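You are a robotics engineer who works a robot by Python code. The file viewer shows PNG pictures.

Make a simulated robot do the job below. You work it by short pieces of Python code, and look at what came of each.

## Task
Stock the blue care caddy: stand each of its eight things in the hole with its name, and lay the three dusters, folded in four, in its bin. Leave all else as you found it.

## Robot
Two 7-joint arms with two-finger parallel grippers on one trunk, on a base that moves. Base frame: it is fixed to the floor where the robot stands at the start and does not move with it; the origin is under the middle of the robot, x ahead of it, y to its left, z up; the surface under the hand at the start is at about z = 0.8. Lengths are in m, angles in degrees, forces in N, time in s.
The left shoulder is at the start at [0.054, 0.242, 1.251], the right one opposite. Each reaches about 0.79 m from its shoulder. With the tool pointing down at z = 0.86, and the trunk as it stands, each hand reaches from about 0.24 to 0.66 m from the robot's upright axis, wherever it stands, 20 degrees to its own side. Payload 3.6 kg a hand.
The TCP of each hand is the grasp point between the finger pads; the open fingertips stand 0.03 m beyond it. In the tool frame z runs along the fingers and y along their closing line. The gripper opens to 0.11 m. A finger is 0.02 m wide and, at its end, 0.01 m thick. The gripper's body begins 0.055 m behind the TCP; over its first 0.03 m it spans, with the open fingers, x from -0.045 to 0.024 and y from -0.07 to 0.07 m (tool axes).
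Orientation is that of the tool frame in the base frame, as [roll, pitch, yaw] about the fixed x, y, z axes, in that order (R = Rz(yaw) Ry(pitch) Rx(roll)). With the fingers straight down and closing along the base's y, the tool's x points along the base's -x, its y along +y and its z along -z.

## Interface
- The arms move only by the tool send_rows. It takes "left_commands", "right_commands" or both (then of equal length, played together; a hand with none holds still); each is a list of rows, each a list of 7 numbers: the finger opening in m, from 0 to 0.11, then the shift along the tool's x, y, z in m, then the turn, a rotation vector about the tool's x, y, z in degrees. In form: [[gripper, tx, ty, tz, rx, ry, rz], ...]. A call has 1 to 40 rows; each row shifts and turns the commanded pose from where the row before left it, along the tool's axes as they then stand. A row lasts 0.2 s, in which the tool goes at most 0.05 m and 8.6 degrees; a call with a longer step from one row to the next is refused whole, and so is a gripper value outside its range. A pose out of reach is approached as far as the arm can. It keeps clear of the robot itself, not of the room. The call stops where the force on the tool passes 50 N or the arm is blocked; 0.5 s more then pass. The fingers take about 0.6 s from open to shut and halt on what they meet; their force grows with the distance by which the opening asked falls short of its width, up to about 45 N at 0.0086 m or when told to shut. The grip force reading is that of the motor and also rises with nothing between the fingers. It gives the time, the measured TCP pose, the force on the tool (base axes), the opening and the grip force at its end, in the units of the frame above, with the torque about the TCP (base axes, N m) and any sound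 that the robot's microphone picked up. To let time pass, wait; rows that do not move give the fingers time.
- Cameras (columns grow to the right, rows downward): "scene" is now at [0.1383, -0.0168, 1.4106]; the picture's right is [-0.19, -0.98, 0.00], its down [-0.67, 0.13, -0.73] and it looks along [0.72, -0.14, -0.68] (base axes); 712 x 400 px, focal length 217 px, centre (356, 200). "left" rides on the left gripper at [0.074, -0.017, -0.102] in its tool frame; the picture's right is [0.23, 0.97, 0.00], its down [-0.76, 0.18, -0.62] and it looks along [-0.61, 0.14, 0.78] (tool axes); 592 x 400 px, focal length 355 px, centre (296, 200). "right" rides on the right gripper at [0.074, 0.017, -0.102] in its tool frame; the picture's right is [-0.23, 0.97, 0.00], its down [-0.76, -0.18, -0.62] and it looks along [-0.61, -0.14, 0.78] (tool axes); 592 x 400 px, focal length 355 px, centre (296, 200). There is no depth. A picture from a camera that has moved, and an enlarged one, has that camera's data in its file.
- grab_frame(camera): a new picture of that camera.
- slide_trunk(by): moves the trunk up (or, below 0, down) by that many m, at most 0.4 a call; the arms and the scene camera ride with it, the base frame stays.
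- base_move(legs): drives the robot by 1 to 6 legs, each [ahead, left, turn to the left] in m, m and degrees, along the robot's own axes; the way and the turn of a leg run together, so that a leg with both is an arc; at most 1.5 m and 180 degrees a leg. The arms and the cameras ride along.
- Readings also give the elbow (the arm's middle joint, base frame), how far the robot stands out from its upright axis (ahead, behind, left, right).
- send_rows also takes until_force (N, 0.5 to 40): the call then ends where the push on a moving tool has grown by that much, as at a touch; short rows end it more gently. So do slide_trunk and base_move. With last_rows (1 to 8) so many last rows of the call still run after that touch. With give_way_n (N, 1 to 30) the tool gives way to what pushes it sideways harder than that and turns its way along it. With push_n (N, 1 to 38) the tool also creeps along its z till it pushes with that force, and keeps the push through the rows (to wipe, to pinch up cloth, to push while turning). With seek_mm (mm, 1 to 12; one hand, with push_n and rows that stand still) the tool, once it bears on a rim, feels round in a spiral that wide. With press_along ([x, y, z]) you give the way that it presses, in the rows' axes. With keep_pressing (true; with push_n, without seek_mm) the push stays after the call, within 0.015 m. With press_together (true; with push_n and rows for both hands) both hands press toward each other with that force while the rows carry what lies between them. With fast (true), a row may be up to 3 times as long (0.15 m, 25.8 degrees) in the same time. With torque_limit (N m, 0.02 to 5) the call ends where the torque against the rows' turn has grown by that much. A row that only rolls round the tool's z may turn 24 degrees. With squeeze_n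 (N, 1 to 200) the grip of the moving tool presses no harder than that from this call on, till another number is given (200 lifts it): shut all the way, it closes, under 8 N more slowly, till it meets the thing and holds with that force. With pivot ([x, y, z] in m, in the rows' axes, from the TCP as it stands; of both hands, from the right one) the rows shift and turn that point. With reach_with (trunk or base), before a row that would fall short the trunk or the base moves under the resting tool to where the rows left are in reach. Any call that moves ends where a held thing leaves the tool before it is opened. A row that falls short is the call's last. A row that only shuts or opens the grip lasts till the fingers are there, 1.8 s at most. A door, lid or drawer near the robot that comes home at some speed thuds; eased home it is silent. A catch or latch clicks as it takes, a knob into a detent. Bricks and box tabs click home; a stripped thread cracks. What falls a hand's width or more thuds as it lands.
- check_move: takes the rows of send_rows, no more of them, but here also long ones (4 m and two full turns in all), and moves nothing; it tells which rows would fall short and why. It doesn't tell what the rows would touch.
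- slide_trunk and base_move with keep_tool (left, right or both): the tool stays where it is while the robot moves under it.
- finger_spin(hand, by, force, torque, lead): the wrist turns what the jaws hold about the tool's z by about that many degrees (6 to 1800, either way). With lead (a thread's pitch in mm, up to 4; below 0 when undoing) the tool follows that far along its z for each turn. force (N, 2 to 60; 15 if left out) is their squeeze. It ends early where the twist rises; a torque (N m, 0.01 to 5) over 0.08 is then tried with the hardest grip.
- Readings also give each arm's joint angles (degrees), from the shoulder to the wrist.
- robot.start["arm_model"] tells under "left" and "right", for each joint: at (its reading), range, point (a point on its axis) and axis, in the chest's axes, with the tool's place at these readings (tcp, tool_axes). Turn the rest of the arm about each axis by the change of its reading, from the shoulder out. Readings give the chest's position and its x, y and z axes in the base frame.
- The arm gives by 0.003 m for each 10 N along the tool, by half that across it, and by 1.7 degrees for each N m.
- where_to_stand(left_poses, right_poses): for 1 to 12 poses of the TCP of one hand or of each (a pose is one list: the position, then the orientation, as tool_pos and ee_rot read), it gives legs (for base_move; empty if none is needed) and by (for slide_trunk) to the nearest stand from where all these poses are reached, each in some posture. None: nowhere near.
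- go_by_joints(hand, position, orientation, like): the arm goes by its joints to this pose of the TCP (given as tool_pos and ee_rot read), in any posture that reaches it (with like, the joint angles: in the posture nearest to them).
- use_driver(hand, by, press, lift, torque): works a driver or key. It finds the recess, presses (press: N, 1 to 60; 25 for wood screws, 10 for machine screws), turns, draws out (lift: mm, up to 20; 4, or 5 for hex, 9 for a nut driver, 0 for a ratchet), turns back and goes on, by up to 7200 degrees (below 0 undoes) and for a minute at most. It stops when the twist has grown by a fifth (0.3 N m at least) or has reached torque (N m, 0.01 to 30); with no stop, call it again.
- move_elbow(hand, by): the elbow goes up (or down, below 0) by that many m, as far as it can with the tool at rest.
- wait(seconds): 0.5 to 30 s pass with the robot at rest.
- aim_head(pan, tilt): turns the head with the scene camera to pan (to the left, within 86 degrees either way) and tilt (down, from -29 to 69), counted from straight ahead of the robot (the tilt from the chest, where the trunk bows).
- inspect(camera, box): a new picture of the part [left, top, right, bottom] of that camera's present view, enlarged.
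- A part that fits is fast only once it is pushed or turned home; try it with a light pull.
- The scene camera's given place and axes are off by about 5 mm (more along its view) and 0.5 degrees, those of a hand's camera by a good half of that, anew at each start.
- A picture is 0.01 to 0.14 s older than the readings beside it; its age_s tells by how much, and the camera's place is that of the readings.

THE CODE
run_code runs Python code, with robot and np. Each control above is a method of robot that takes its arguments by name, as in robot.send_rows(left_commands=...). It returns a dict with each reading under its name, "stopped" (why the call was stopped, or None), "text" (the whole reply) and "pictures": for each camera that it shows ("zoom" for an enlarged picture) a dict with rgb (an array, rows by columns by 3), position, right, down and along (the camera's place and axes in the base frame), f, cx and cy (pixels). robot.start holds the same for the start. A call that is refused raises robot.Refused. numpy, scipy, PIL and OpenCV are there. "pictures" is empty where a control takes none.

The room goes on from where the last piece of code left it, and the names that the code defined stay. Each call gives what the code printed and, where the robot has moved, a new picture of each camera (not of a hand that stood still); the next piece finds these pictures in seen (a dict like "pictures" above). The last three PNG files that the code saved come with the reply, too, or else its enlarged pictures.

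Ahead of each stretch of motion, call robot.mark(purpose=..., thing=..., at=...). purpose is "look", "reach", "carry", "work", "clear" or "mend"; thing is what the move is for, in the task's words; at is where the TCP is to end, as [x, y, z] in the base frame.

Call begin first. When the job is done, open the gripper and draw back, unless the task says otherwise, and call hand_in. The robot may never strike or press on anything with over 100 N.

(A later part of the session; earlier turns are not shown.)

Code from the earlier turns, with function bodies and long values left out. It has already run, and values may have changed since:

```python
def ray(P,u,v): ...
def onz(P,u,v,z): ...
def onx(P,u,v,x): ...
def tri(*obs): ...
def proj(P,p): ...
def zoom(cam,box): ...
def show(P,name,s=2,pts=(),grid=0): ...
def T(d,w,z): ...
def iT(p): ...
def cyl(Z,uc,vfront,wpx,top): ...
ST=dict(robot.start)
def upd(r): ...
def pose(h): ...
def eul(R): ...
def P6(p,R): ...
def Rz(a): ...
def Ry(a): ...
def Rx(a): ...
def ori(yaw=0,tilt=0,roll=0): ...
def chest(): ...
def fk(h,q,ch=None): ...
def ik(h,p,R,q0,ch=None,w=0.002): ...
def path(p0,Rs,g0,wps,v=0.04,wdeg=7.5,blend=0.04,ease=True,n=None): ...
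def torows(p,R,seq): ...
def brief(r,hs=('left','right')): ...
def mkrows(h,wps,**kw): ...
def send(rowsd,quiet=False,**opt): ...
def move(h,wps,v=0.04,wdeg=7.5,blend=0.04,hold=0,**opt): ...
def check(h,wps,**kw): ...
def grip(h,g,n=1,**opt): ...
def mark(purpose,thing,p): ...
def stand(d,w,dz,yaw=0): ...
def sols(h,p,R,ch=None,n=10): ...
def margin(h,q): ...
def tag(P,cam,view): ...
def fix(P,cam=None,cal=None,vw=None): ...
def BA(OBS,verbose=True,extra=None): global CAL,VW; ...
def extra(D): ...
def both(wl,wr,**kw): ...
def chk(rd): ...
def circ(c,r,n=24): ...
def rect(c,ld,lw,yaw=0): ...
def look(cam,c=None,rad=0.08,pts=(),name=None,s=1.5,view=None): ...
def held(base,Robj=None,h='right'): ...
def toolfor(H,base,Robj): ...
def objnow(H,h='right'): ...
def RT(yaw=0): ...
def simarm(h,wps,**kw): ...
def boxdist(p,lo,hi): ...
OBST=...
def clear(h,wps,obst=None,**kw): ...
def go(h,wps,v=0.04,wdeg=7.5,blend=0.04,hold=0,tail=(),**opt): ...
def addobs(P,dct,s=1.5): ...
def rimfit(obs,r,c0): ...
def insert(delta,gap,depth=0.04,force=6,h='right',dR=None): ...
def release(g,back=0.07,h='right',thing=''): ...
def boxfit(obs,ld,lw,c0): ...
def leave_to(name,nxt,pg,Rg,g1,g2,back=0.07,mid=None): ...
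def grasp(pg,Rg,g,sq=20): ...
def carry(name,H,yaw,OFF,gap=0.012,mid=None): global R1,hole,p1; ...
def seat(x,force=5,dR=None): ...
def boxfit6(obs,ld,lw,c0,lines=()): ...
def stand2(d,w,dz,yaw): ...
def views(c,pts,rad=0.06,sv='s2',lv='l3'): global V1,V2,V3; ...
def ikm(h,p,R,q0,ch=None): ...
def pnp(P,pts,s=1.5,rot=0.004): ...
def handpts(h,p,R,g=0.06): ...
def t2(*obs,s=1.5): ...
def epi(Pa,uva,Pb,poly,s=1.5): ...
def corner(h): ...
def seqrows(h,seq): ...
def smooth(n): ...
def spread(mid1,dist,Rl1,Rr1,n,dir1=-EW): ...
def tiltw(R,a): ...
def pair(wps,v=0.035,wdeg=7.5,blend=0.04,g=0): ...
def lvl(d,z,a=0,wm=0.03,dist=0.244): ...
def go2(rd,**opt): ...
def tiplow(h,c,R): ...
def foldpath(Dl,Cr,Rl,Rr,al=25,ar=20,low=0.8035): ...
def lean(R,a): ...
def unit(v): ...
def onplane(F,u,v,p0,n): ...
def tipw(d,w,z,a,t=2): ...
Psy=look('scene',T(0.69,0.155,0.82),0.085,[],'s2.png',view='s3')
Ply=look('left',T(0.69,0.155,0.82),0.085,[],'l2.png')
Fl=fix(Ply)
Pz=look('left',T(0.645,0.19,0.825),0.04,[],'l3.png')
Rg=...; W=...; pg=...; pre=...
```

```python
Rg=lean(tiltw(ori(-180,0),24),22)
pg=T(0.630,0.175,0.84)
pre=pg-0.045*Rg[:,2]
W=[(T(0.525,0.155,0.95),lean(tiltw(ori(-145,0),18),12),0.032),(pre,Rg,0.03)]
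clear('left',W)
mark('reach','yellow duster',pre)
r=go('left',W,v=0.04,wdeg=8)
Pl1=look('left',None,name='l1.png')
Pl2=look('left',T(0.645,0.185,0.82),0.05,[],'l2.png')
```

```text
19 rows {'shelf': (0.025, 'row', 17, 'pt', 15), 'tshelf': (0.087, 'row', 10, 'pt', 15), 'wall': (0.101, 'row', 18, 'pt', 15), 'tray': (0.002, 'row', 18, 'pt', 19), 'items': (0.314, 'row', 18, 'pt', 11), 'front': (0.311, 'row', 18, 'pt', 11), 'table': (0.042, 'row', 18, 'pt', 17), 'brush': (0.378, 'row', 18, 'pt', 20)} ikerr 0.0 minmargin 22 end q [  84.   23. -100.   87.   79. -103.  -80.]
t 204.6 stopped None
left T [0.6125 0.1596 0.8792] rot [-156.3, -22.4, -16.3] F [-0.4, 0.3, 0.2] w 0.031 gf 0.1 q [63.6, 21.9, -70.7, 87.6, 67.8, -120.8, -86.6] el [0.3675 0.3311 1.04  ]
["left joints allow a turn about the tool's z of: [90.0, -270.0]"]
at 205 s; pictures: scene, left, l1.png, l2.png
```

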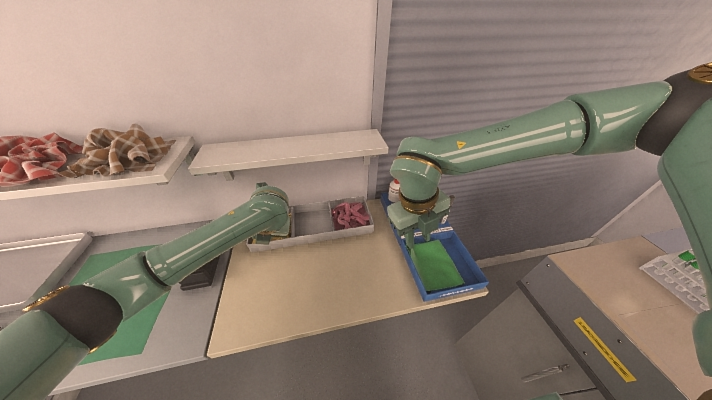

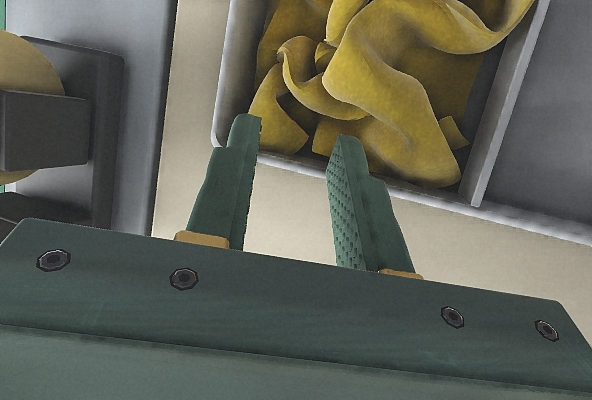

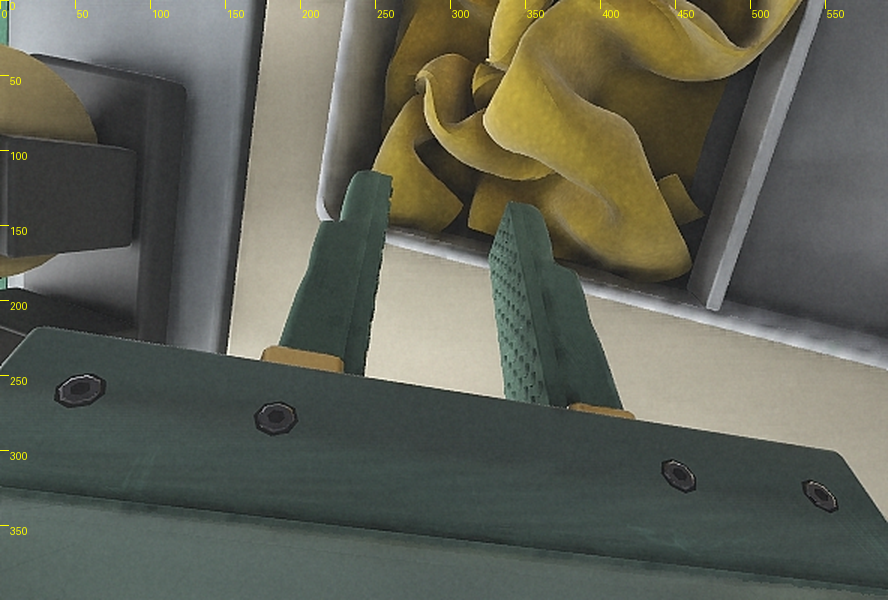

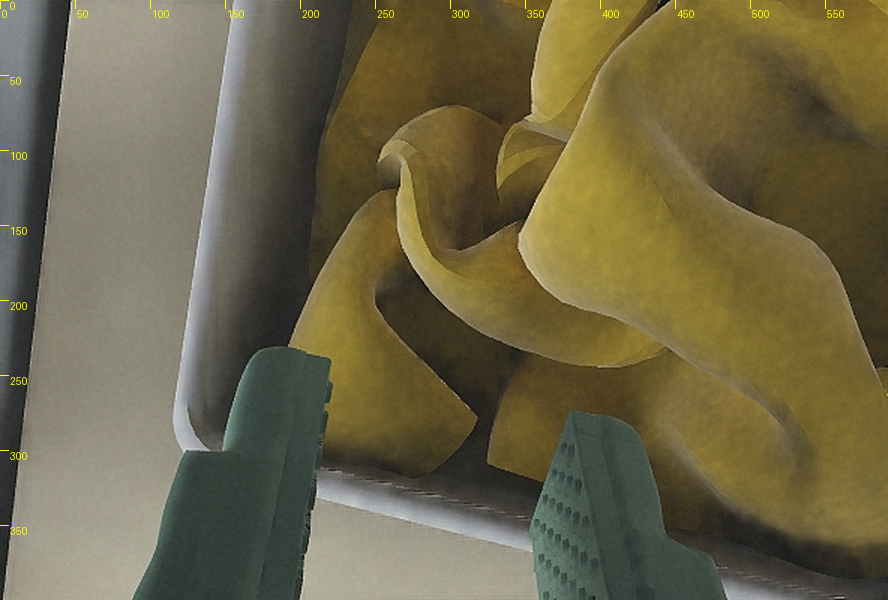

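```python
c1=epi(Pl2,(476,416),Pz,[(430,302),(250,257),(180,240)])
c2=epi(Pl2,(430,365),Pz,[(430,302),(250,257),(180,240)])
c3=epi(Pl2,(378,305),Pz,[(450,305),(430,302),(250,257)])
c4=epi(Pz,(520,180),Pl2,[(385,192),(330,270),(290,345),(260,420)])
F2=fix(Pl2)
for uv,z in [((490,462),0.808),((430,476),0.815),((180,410),0.835),((320,490),0.835),((530,540),0.835),((320,475),0.835),((215,200),0.835),((240,200),0.835),((450,300),0.815),((545,365),0.815)]:
    print(uv,iT(onz(F2,uv[0]/1.5,uv[1]/1.5,z)).round(4))
p,R=pose('left')
for y in(-.0155,.0155):
    for x in (-.01,.01):
        q=p+R@np.array([x,y,0.03]);print(iT(q),(proj(F2,q)*1.5).round())
```

```text
[0.6277 0.1755 0.8196] 0.0001 [269. 262.]
[0.6343 0.1832 0.8262] 0.0 [356. 283.]
[0.6414 0.1915 0.8326] 0.0002 [450. 305.]
[0.6324 0.2057 0.8313] 0.0 [290. 345.]
(490, 462) [0.6195 0.1738 0.808 ]
(430, 476) [0.6153 0.1823 0.815 ]
(180, 410) [0.6181 0.2216 0.835 ]
(320, 490) [0.6111 0.1945 0.835 ]
(530, 540) [0.6119 0.1588 0.835 ]
(320, 475) [0.6135 0.195  0.835 ]
(215, 200) [0.652  0.2213 0.835 ]
(240, 200) [0.6528 0.2169 0.835 ]
(450, 300) [0.6453 0.1854 0.815 ]
(545, 365) [0.6382 0.1667 0.815 ]
[0.6156 0.1857 0.8558] [327. 483.]
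[0.6339 0.1827 0.8634] [352. 357.]
[0.6157 0.1569 0.8442] [536. 525.]
[0.634  0.154  0.8519] [577. 405.]
at 205 s; pictures: none, as the robot has not moved
```

```python
Rg=lean(tiltw(ori(-180,0),20),21)
tip=T(0.633,0.187,0.8165)
pg=tip-0.03*Rg[:,2]
clear('left',[(pg,Rg,0.03)],v=0.012)
mark('reach','yellow duster',pg)
r=go('left',[(pg,Rg,0.03)],v=0.012,wdeg=3,until_force=5)
Pl2=look('left',T(0.64,0.185,0.82),0.05,[],'l2.png')
```

```text
5 rows {'shelf': (0.03, 'row', 0, 'pt', 15), 'tshelf': (0.11, 'row', 4, 'pt', 23), 'wall': (0.081, 'row', 4, 'pt', 15), 'tray': (0.0, 'row', 0, 'pt', 19), 'items': (0.316, 'row', 0, 'pt', 11), 'front': (0.313, 'row', 0, 'pt', 11), 'table': (0.007, 'row', 4, 'pt', 17), 'brush': (0.379, 'row', 0, 'pt', 20)} ikerr 0.0 minmargin 45 end q [  70.   23.  -82.   79.   71. -107.  -91.]
t 206.0 stopped stopped in row 3 (left hand): the force on the tool changed by as much as was asked; the commanded pose now lies on the row's line, as far along as the tool got
left T [0.616  0.1654 0.8671] rot [-157.3, -21.1, -15.2] F [-0.6, 0.2, 0.1] w 0.031 gf 0.0 q [63.3, 21.8, -70.6, 84.9, 67.2, -117.8, -89.0] el [0.3662 0.3312 1.038 ]
["left joints allow a turn about the tool's z of: [90.0, -280.0]", "stopped in row 3 (left hand): the force on the tool changed by as much as was asked; the commanded pose now lies on the row's line, as far along as the tool got"]
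at 206 s; pictures: scene, left, l2.png
```

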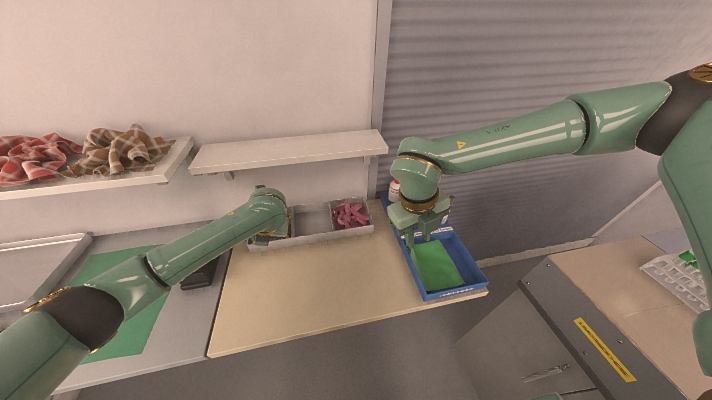

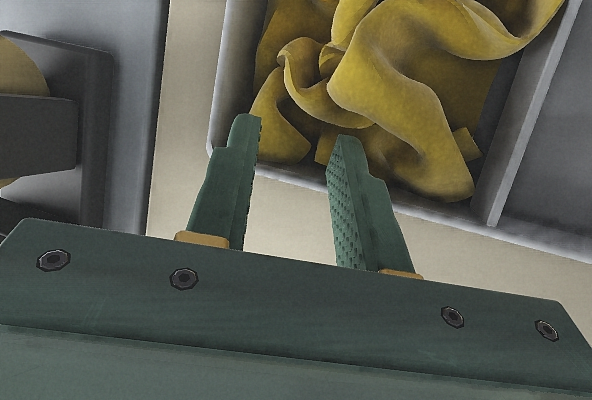

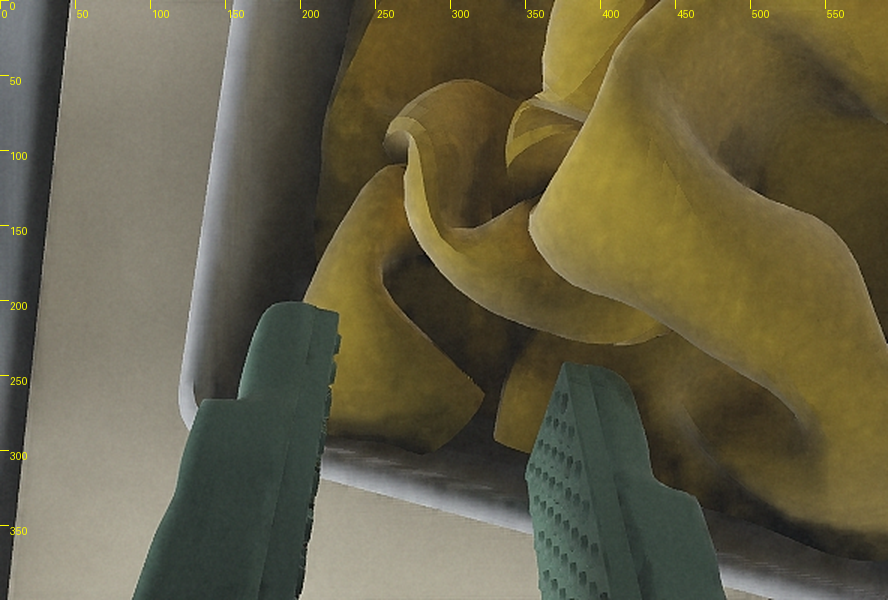

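```python
print(r['text'][:900])
F3=fix(Pl2);p,R=pose('left')
for y in(-.0255,-.0155,.0155,.0255):
    for x in (-.01,.01):
        q=p+R@np.array([x,y,0.03]);print(y,x,iT(q),(proj(F3,q)*1.5).round())
for uv,z in [((484,394),0.817),((495,440),0.808),((182,410),0.835),((325,480),0.835),((530,533),0.835),((325,462),0.835),((530,515),0.835),((725,590),0.835)]:
    print(uv,iT(onz(F3,uv[0]/1.5,uv[1]/1.5,z)).round(4))
Ps=look('scene',T(0.64,0.17,0.85),0.08,[],'s1.png',view='s3')
Pr=look('right',None,name='r1.png')
```

```text
clock: 206.0
left_tool_pos: [0.6316, 0.0891, 0.8671]
left_ee_rot: [-157.3, -21.1, -15.2]
left_wrist_force: [-0.6, 0.2, 0.1]
left_ft_torque: [-0.01, -0.06, -0.03]
left_gripper_width: 0.031
left_grip_force: 0.0
left_joint angles: [63.3, 21.8, -70.6, 84.9, 67.2, -117.8, -89.0]
left_elbow: [0.4038, 0.2841, 1.038]
right_tool_pos: [0.4352, -0.2703, 0.9749]
right_ee_rot: [168.4, 2.2, 2.8]
right_wrist_force: [0.2, 0.1, -0.2]
right_ft_torque: [0.0, 0.02, 0.0]
right_gripper_width: 0.0304
right_grip_force: 0.0
right_joint angles: [116.0, 40.0, -119.7, 117.4, -117.3, 95.2, 34.8]
right_elbow: [0.3029, -0.4639, 1.2662]
left joints allow a turn about the tool's z of: [90.0, -280.0]
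trunk travel left (down, up): [-0.316, 0.447]
robot x, y, heading: [0.0436, -0.0068, -7.1]
stands out: [0.62, 0.32, 0.4, 0.49]
chest position: [0.0921, -0.0111, 1.2021]
chest axes: [[0.983, -0.1247, -0.1345], [0.1259, 0.992,
-0.0255 -0.01 [0.6182 0.2006 0.8469] [269. 417.]
-0.0255 0.01 [0.6366 0.1979 0.8541] [287. 296.]
-0.0155 -0.01 [0.6182 0.1912 0.8433] [334. 430.]
-0.0155 0.01 [0.6367 0.1886 0.8505] [358. 311.]
0.0155 -0.01 [0.6184 0.1623 0.8321] [530. 468.]
0.0155 0.01 [0.6369 0.1597 0.8393] [569. 356.]
0.0255 -0.01 [0.6185 0.153  0.8285] [591. 480.]
0.0255 0.01 [0.6369 0.1503 0.8357] [634. 370.]
(484, 394) [0.6262 0.1755 0.817 ]
(495, 440) [0.6177 0.1735 0.808 ]
(182, 410) [0.6132 0.2213 0.835 ]
(325, 480) [0.6083 0.1941 0.835 ]
(530, 533) [0.6091 0.1594 0.835 ]
(325, 462) [0.6112 0.1947 0.835 ]
(530, 515) [0.6118 0.1601 0.835 ]
(725, 590) [0.6088 0.1289 0.835 ]
at 206 s; pictures: s1.png, r1.png
```

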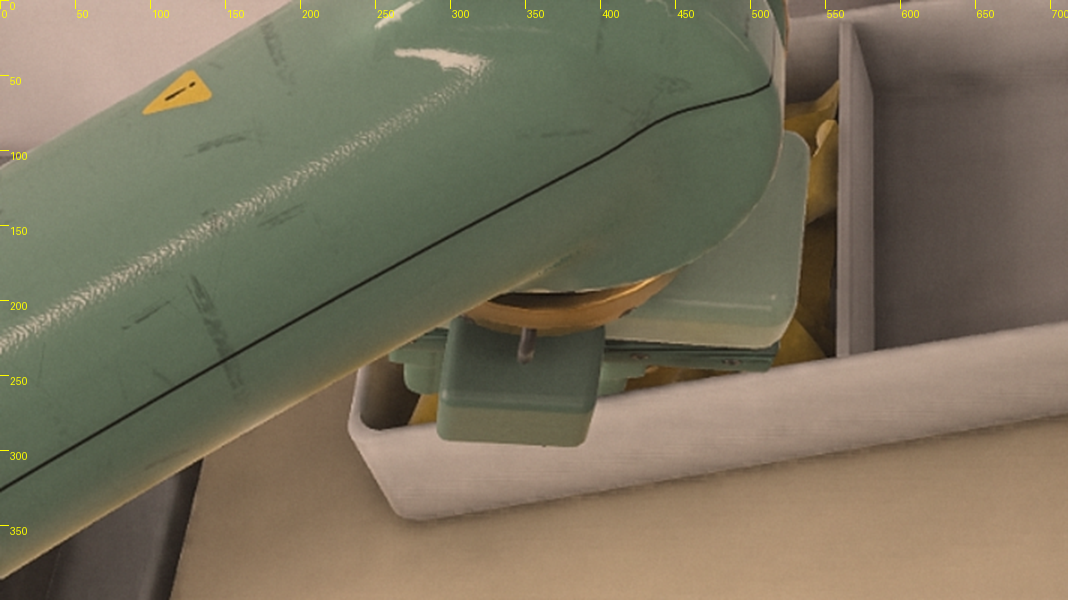

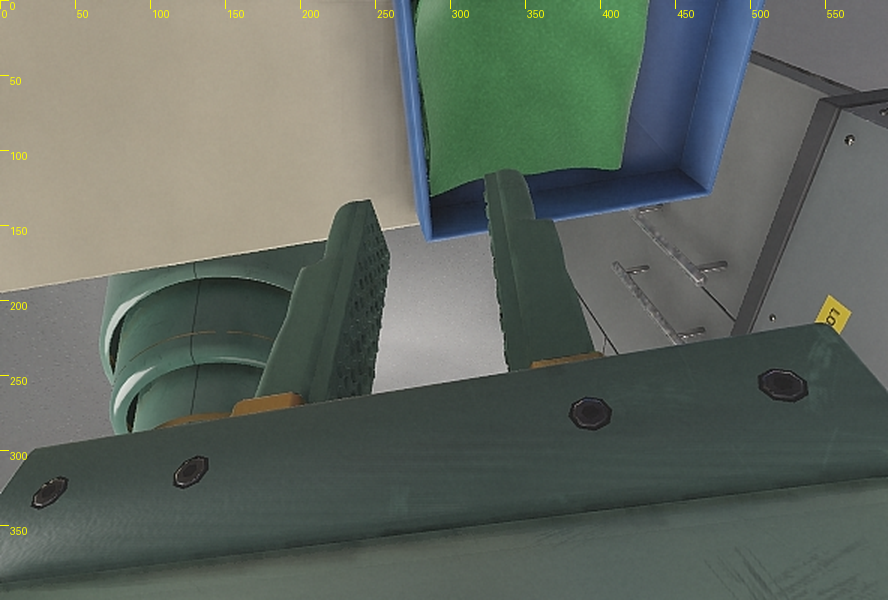

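```python
Rg=lean(tiltw(ori(-180,0),11),20)
tip=T(0.6335,0.186,0.8155)
pg=tip-0.03*Rg[:,2]
mid=T(0.632,0.178,0.835);Rm=lean(tiltw(ori(-180,0),15),21)
W=[(mid-0.03*Rm[:,2],Rm,0.03),(pg,Rg,0.03)]
clear('left',W,v=0.012,wdeg=4)
for y in(-.0255,-.0155,.0155,.0255):
    print([iT(pg+Rg@np.array([x,y,0.03])) for x in (-.01,.01)])
```

```text
5 rows {'shelf': (0.03, 'row', 4, 'pt', 20), 'tshelf': (0.095, 'row', 4, 'pt', 23), 'wall': (0.055, 'row', 4, 'pt', 15), 'tray': (0.0, 'row', 0, 'pt', 17), 'items': (0.316, 'row', 2, 'pt', 20), 'front': (0.317, 'row', 0, 'pt', 11), 'table': (0.008, 'row', 4, 'pt', 17), 'brush': (0.381, 'row', 1, 'pt', 20)} ikerr 0.0 minmargin 41 end q [  71.   18.  -79.   69.   80. -111.  -95.]
[array([0.6237, 0.2106, 0.8224]), array([0.6433, 0.2093, 0.826 ])]
[array([0.6237, 0.2012, 0.819 ]), array([0.6433, 0.1999, 0.8226])]
[array([0.6237, 0.1721, 0.8084]), array([0.6433, 0.1708, 0.812 ])]
[array([0.6237, 0.1627, 0.805 ]), array([0.6433, 0.1614, 0.8086])]
at 206 s; pictures: none, as the robot has not moved
```

```python
mark('reach','yellow duster',pg)
r=go('left',W,v=0.012,wdeg=4,until_force=6)
Pl2=look('left',T(0.635,0.185,0.82),0.05,[],'l2.png')
```

```text
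t 207.9 stopped stopped in row 5 (left hand): the force on the tool changed by as much as was asked; the commanded pose now lies on the row's line, as far along as the tool got
left T [0.6255 0.1717 0.8521] rot [-159.0, -11.3, -11.4] F [1.2, 0.3, -0.8] w 0.03 gf 0.0 q [65.2, 17.2, -68.3, 71.6, 75.0, -119.1, -94.4] el [0.3776 0.3073 1.044 ]
["left joints allow a turn about the tool's z of: [80.0, -310.0]", "stopped in row 5 (left hand): the force on the tool changed by as much as was asked; the commanded pose now lies on the row's line, as far along as the tool got"]
at 208 s; pictures: scene, left, l2.png
```

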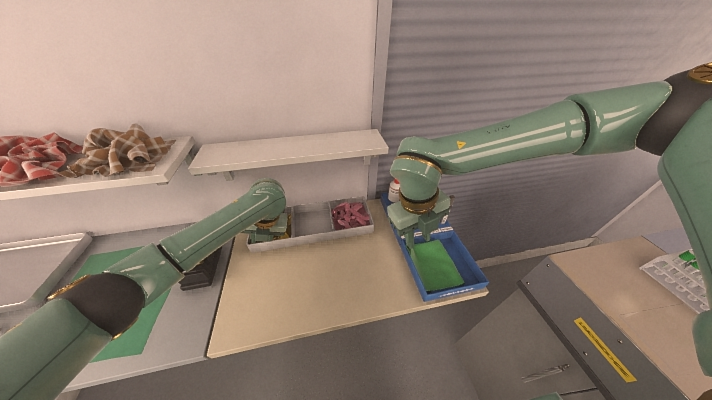

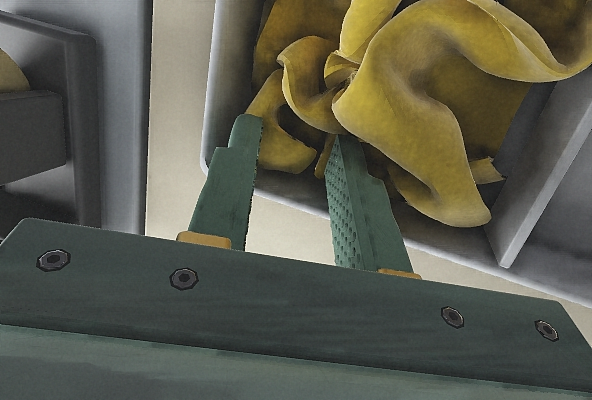

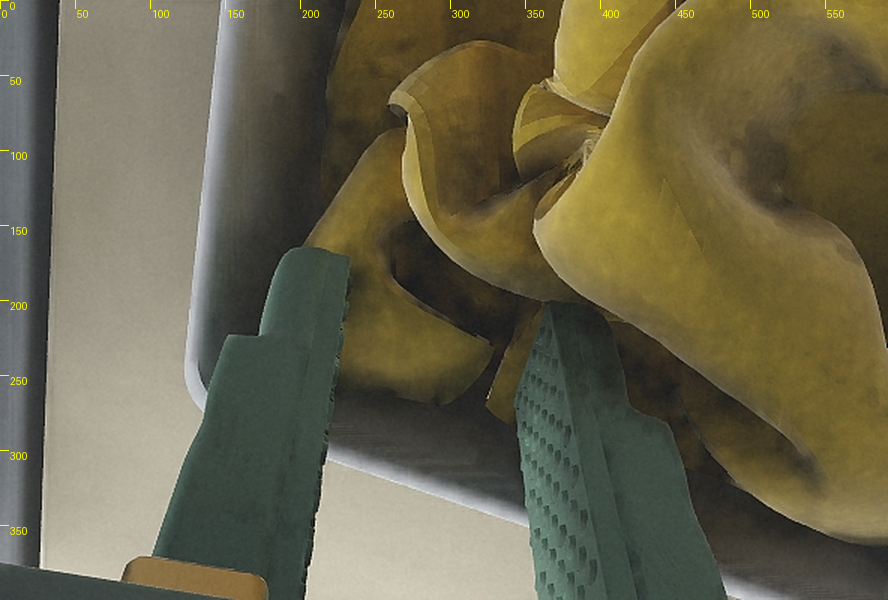

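```python
F4=fix(Pl2);p,R=pose('left')
for a,b,c in [((476,416),(484,394),(490,343)),((490,462),(495,440),(486,405)),((430,476),(430,452),(443,404))]:
    x,e=tri((F2,a[0]/1.5,a[1]/1.5),(F3,b[0]/1.5,b[1]/1.5),(F4,c[0]/1.5,c[1]/1.5));print(iT(x),e,R.T@(x-p))
    x,e=tri((F3,b[0]/1.5,b[1]/1.5),(F4,c[0]/1.5,c[1]/1.5));print('  ',iT(x),e,R.T@(x-p))
for y in(-.025,-.015,.015,.025):
    print([iT(p+R@np.array([x,y,0.03])) for x in (-.01,.01)])
Pl3=look('left',T(0.63,0.175,0.815),0.025,[],'l3.png')
```

```text
[0.6261 0.178  0.8071] [0.0009, 0.0011, 0.0003] [-0.00876965  0.00990348  0.04347579]
   [0.6244 0.1791 0.8007] [0.0001, 0.0001] [-0.01171758  0.01111836  0.04936933]
[0.6201 0.1718 0.8206] [0.001, 0.0009, 0.0015] [-0.01151821  0.01095127  0.02773897]
   [0.619  0.1727 0.8177] [0.0011, 0.0011] [-0.01324155  0.01115704  0.03045885]
[0.6144 0.1828 0.8135] [0.0007, 0.0011, 0.0006] [-0.01929126  0.00316696  0.03681885]
   [0.6127 0.1839 0.809 ] [0.0006, 0.0006] [-0.0218669   0.00371414  0.04097297]
[array([0.6221, 0.2062, 0.8315]), array([0.6417, 0.2047, 0.8354])]
[array([0.6221, 0.1968, 0.8279]), array([0.6416, 0.1953, 0.8319])]
[array([0.622 , 0.1687, 0.8174]), array([0.6416, 0.1672, 0.8213])]
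[array([0.622 , 0.1594, 0.8139]), array([0.6416, 0.1579, 0.8178])]
at 208 s; pictures: l3.png
```

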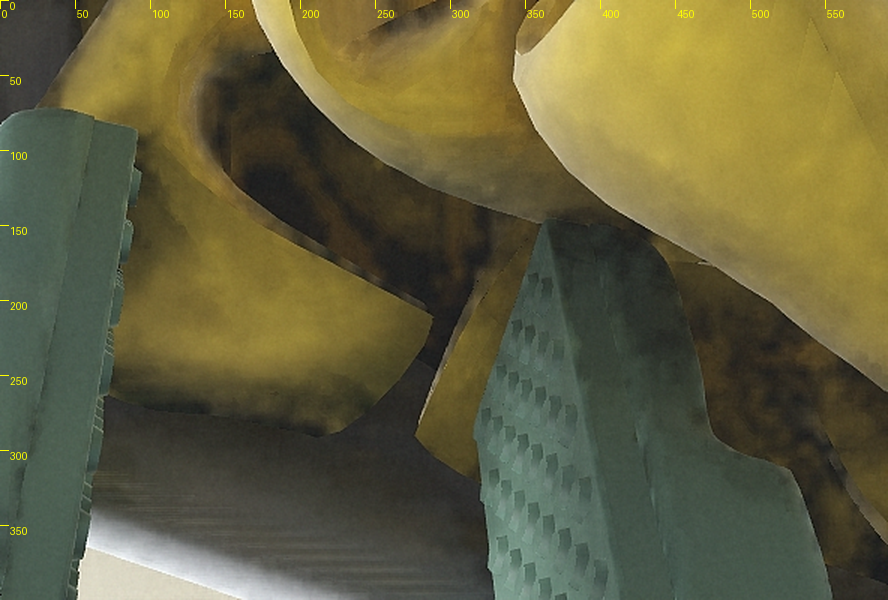

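```python
Rg=lean(tiltw(ori(-180,0),10),17)
t1=T(0.632,0.188,0.8295);t2_=T(0.633,0.189,0.8135)
W=[(t1-0.03*Rg[:,2],Rg,0.026),(t2_-0.03*Rg[:,2],Rg,0.026)]
pg=W[-1][0]
clear('left',W,v=0.008,wdeg=3,blend=0.004)
mark('reach','yellow duster',pg)
r=go('left',W,v=0.008,wdeg=3,blend=0.004,until_force=14)
Pl2=look('left',T(0.635,0.185,0.82),0.04,[],'l2.png')
```

```text
5 rows {'shelf': (0.022, 'row', 1, 'pt', 20), 'tshelf': (0.087, 'row', 2, 'pt', 24), 'wall': (0.053, 'row', 3, 'pt', 15), 'tray': (0.0, 'row', 0, 'pt', 16), 'items': (0.322, 'row', 0, 'pt', 20), 'front': (0.327, 'row', 0, 'pt', 20), 'table': (0.007, 'row', 4, 'pt', 17), 'brush': (0.391, 'row', 0, 'pt', 20)} ikerr 0.0 minmargin 41 end q [  70.   20.  -77.   69.   81. -109.  -97.]
t 209.5 stopped None
left T [0.6294 0.1798 0.8461] rot [-162.7, -9.7, -9.9] F [5.2, 0.9, 7.8] w 0.0248 gf 0.1 q [64.8, 18.1, -66.3, 69.5, 76.0, -115.5, -98.5] el [0.3757 0.312  1.0442]
["left joints allow a turn about the tool's z of: [70.0, -310.0]"]
at 210 s; pictures: scene, left, l2.png
```

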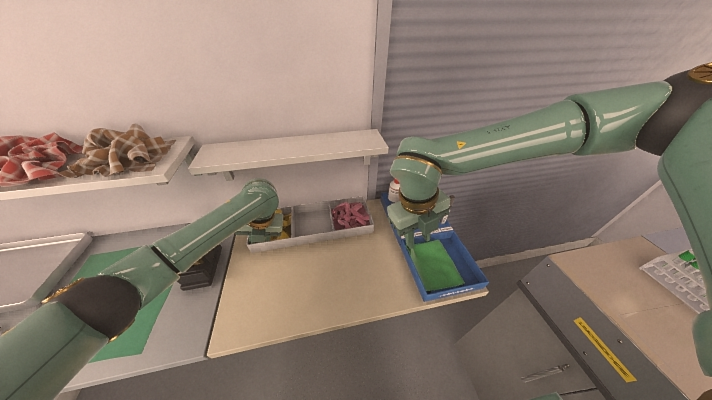

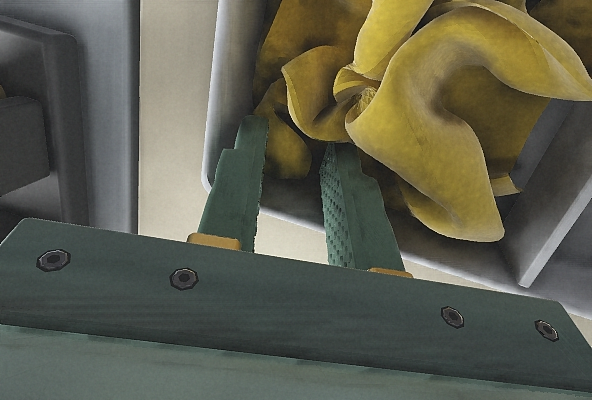

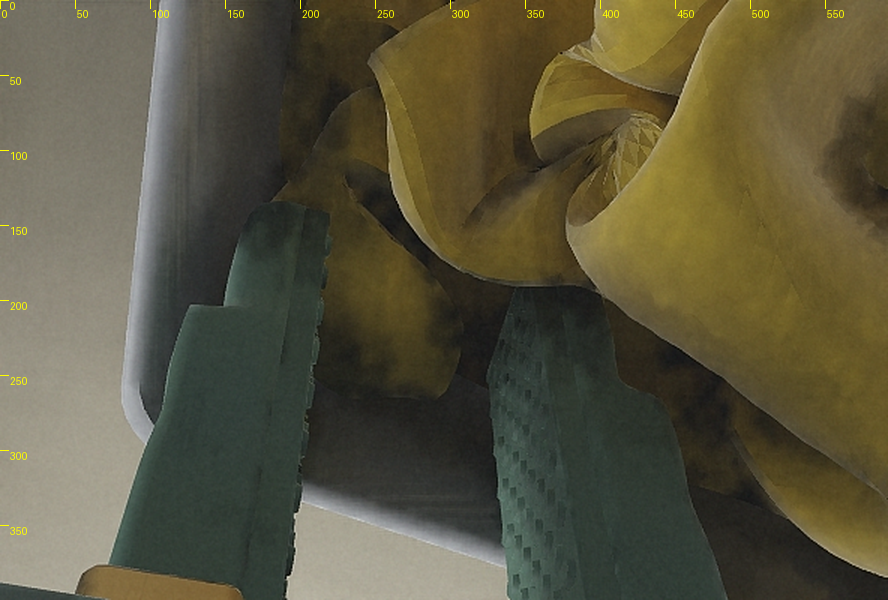

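```python
mark('reach','yellow duster',pose('left')[0])
r=grip('left',0,squeeze_n=200)
Pl2=look('left',T(0.635,0.185,0.82),0.04,[],'l2.png')
```

```text
t 210.5 stopped None
left T [0.6272 0.1812 0.8439] rot [-162.4, -9.4, -10.0] F [-0.6, 2.9, 3.9] w 0.0026 gf 46.1 q [64.6, 18.1, -66.5, 69.4, 76.0, -115.6, -98.4] el [0.3749 0.312  1.043 ]
["left joints allow a turn about the tool's z of: [70.0, -310.0]"]
at 211 s; pictures: scene, left, l2.png
```

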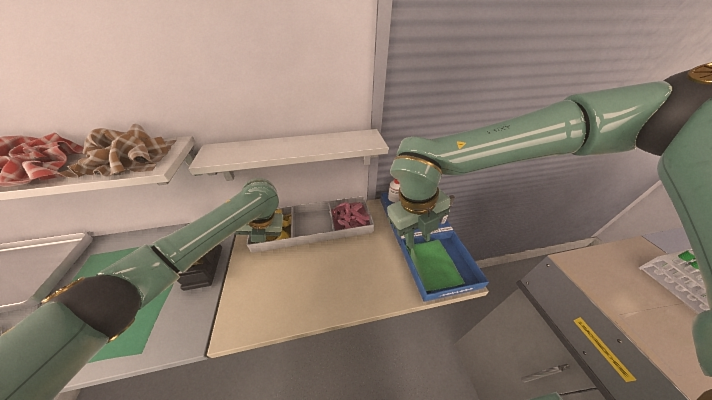

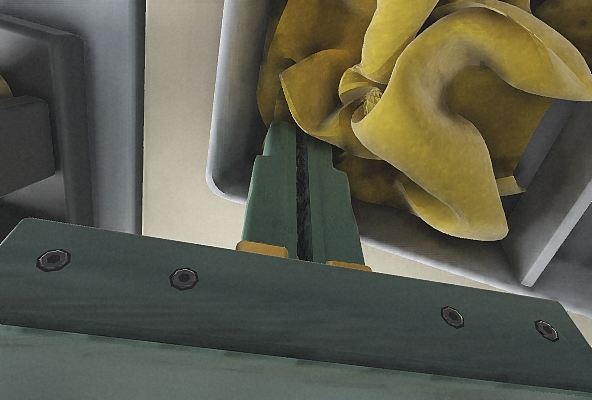

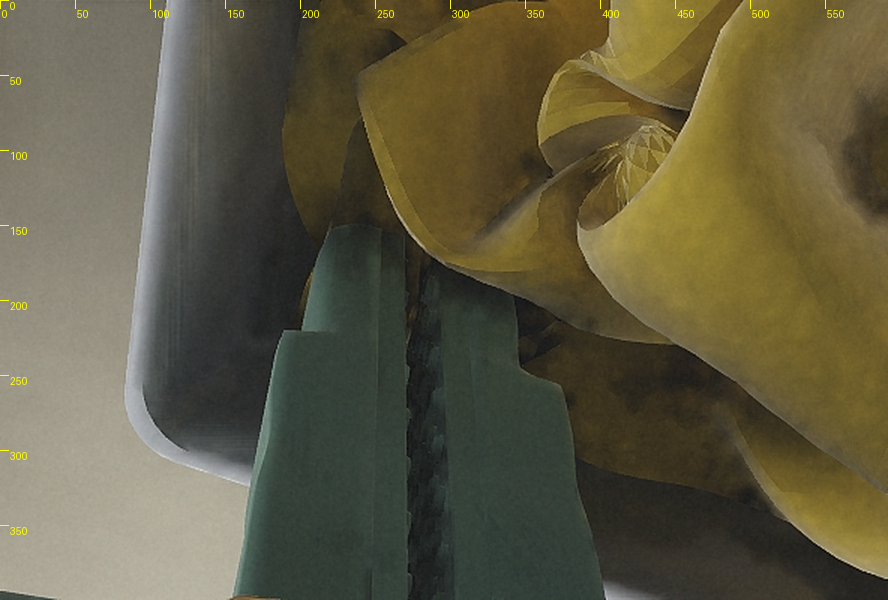

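```python
wl=[(T(0.612,0.172,0.892),lean(tiltw(ori(-178,0),16),14),0),(T(0.535,0.16,0.985),tiltw(ori(-145,0),16),0),(T(0.475,0.145,1.185),ori(-90,15),0)]
wr=[(T(0.465,-0.15,1.02),ori(-125,-35),0.03),(T(0.47,-0.085,1.035),ori(-90,-88),0.03)]
clear('left',wl);clear('right',wr)
rd=both(wl,wr,v=0.035,wdeg=8)
print(len(rd['left']))
mark('carry','yellow duster',wl[-1][0])
r=go2(rd)
upd(robot.wait(seconds=0.6))
Ps=look('scene',T(0.475,0.145,1.03),0.17,[],'s1.png',view='s3')
Pr=look('right',None,name='r1.png')
Pl=look('left',None,name='l1.png')
```

```text
16 rows {'shelf': (0.001, 'row', 2, 'pt', 15), 'tshelf': (0.055, 'row', 5, 'pt', 15), 'wall': (0.066, 'row', 0, 'pt', 15), 'tray': (0.0, 'row', 0, 'pt', 18), 'items': (0.336, 'row', 0, 'pt', 11), 'front': (0.336, 'row', 0, 'pt', 11), 'table': (0.029, 'row', 0, 'pt', 17), 'brush': (0.407, 'row', 0, 'pt', 20)} ikerr 0.0 minmargin 12 end q [ 118.   44.  -85.  107.  152. -110.   13.]
18 rows {'shelf': (0.094, 'row', 0, 'pt', 15), 'tshelf': (0.36, 'row', 17, 'pt', 19), 'wall': (0.198, 'row', 0, 'pt', 15), 'tray': (0.171, 'row', 17, 'pt', 4), 'items': (0.145, 'row', 17, 'pt', 5), 'front': (0.114, 'row', 1, 'pt', 19), 'table': (0.146, 'row', 0, 'pt', 18), 'brush': (0.103, 'row', 17, 'pt', 20)} ikerr 0.0 minmargin 11 end q [  59.   55.  -71.  110.  -33.   45. -108.]
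17
t 214.3 stopped None
left T [0.4754 0.1462 1.1838] rot [-180.0, 15.6, 83.0] F [-0.5, 0.2, -0.5] w 0.0026 gf 44.9 q [107.2, 43.0, -70.3, 107.7, 152.5, -120.9, 22.1] el [0.3557 0.4336 1.25  ]
right T [ 0.4705 -0.085   1.035 ] rot [177.5, -87.9, 85.6] F [0.3, 0.1, 0.1] w 0.0304 gf 0.1 q [55.9, 54.5, -66.9, 109.6, -36.4, 45.6, -105.3] el [ 0.2686 -0.4808  1.073 ]
["left joints allow a turn about the tool's z of: [220.0, -190.0]", "right joints allow a turn about the tool's z of: [340.0, -80.0]"]
at 216 s; pictures: scene, right, left, s1.png, r1.png, l1.png
```

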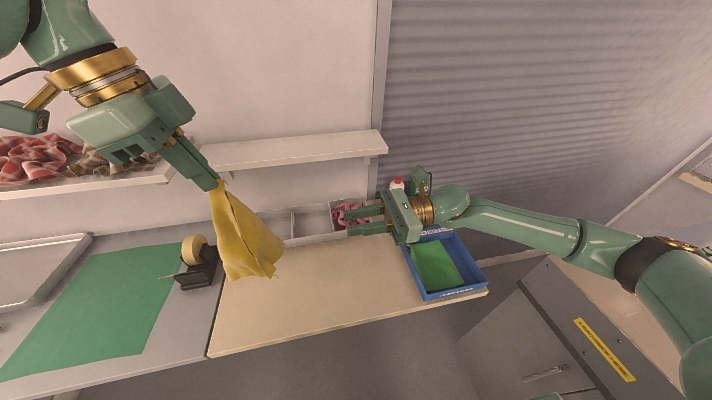

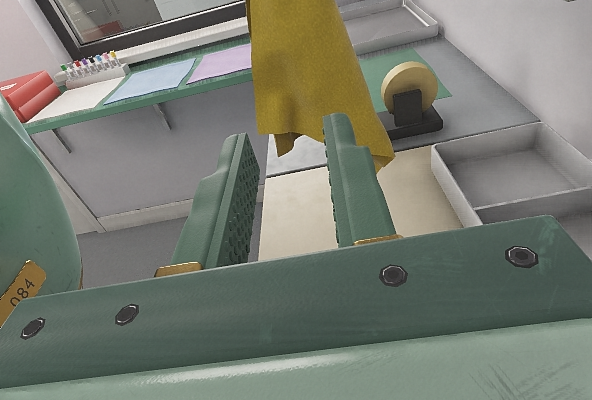

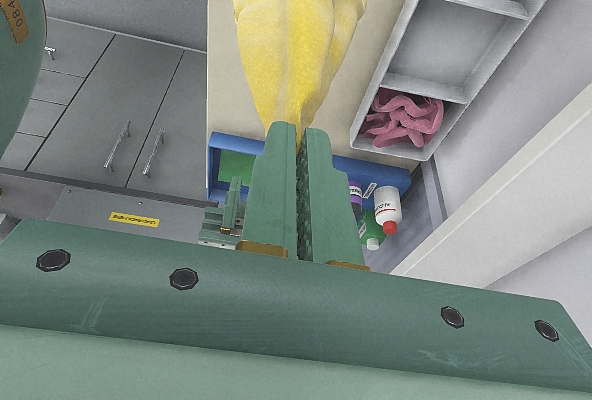

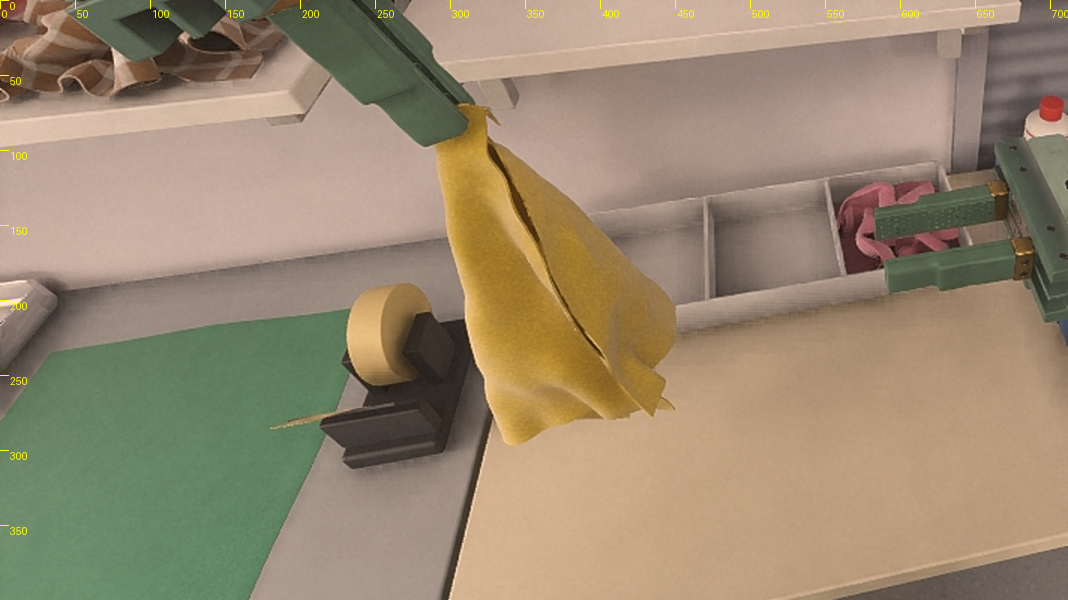

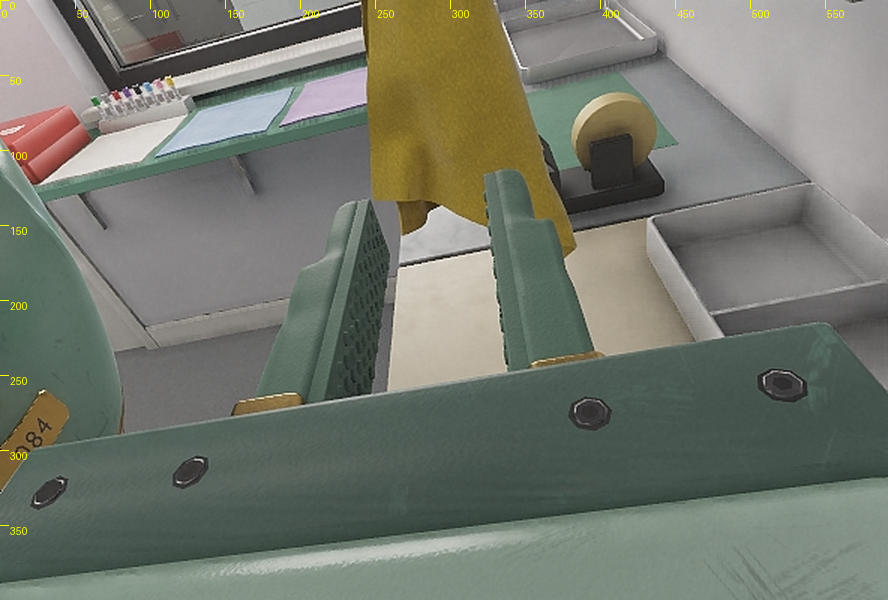

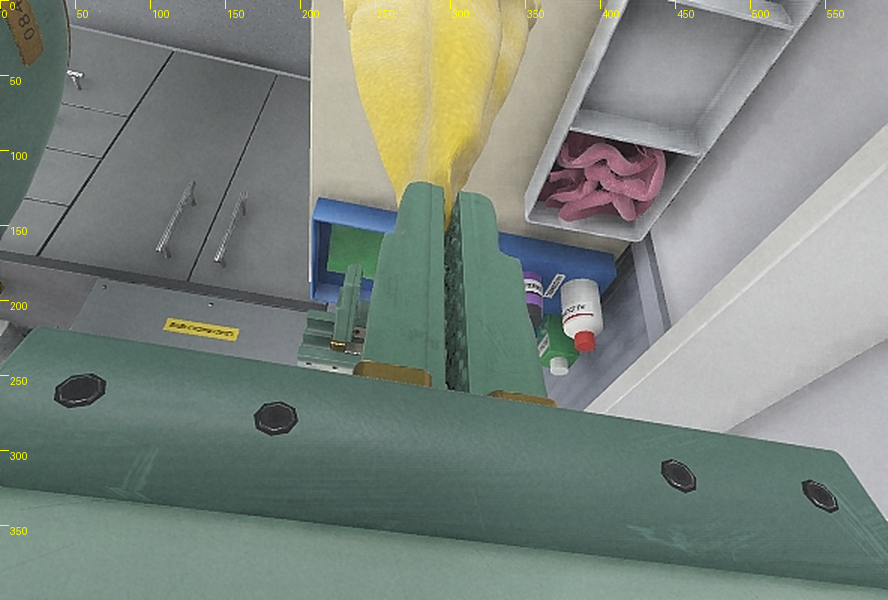

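```python
Ps2=look('scene',T(0.475,0.14,1.15),0.04,[],'s2.png',view='s3')
Ps3=look('scene',T(0.475,0.135,1.0),0.09,[],'s3.png',view='s3')
Pr2=look('right',T(0.475,0.14,0.99),0.10,[],'r2.png')
```

```text
at 220 s; pictures: s2.png, s3.png, r2.png
```

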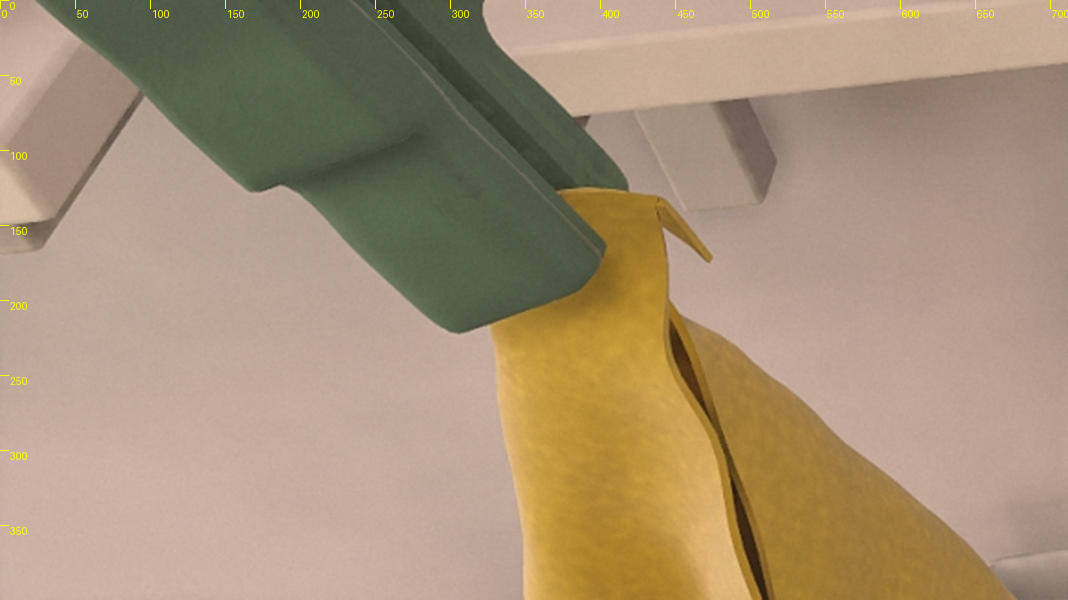

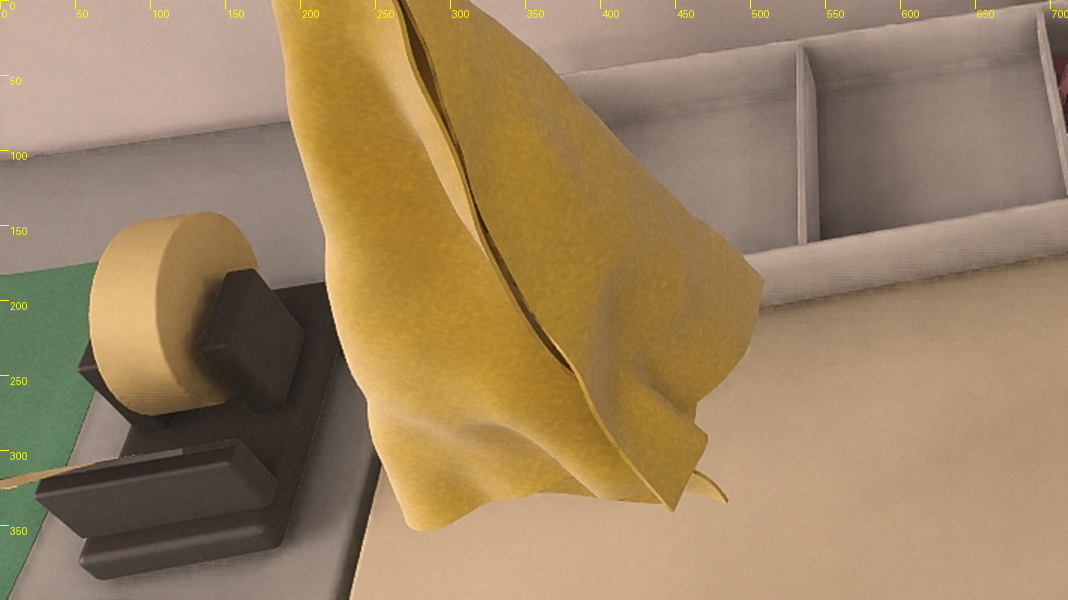

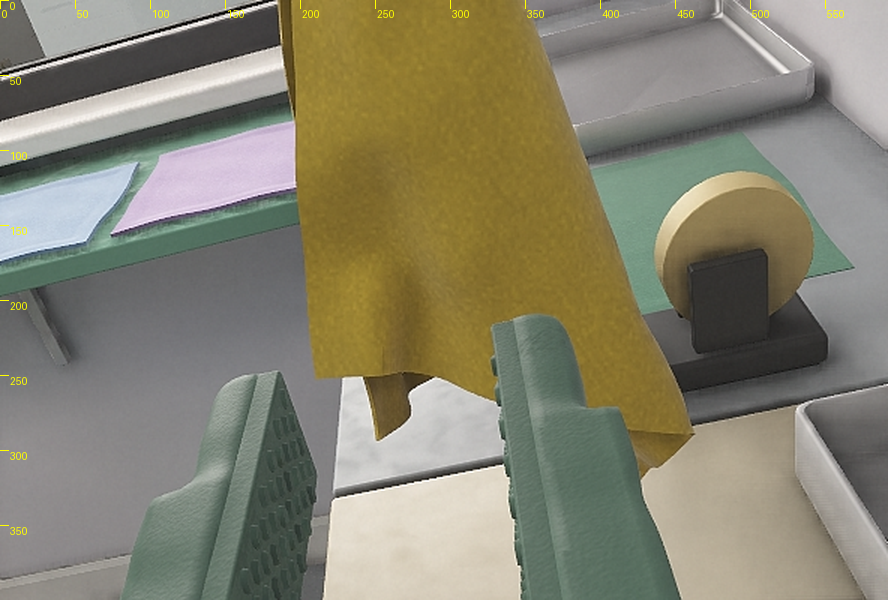

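```python
pl,Rl=pose('left');tipL=pl+0.027*Rl[:,2];print(iT(tipL))
a=t2((Ps3,673,510),(Pr2,314,378));b=t2((Ps3,727,500),(Pr2,378,440));c=t2((Ps3,764,282),(Pr2,693,433))
print([np.linalg.norm(x-tipL).round(3) for x in (a,b,c)])
Pl2=look('left',tipL,0.03,[],'l2.png')
Pl1=look('left',None,name='l1.png')
Ps4=look('scene',T(0.475,0.135,1.06),0.13,[],'s3.png',view='s3')
```

```text
[0.4756 0.1389 1.1574]
[0.4224 0.101  0.959 ] [0.0012, 0.0012]
[0.4375 0.0924 0.9349] [0.0024, 0.0024]
[0.5395 0.0894 0.9135] [0.0043, 0.0043]
[np.float64(0.209), np.float64(0.23), np.float64(0.257)]
at 220 s; pictures: l2.png, l1.png, s3.png
```

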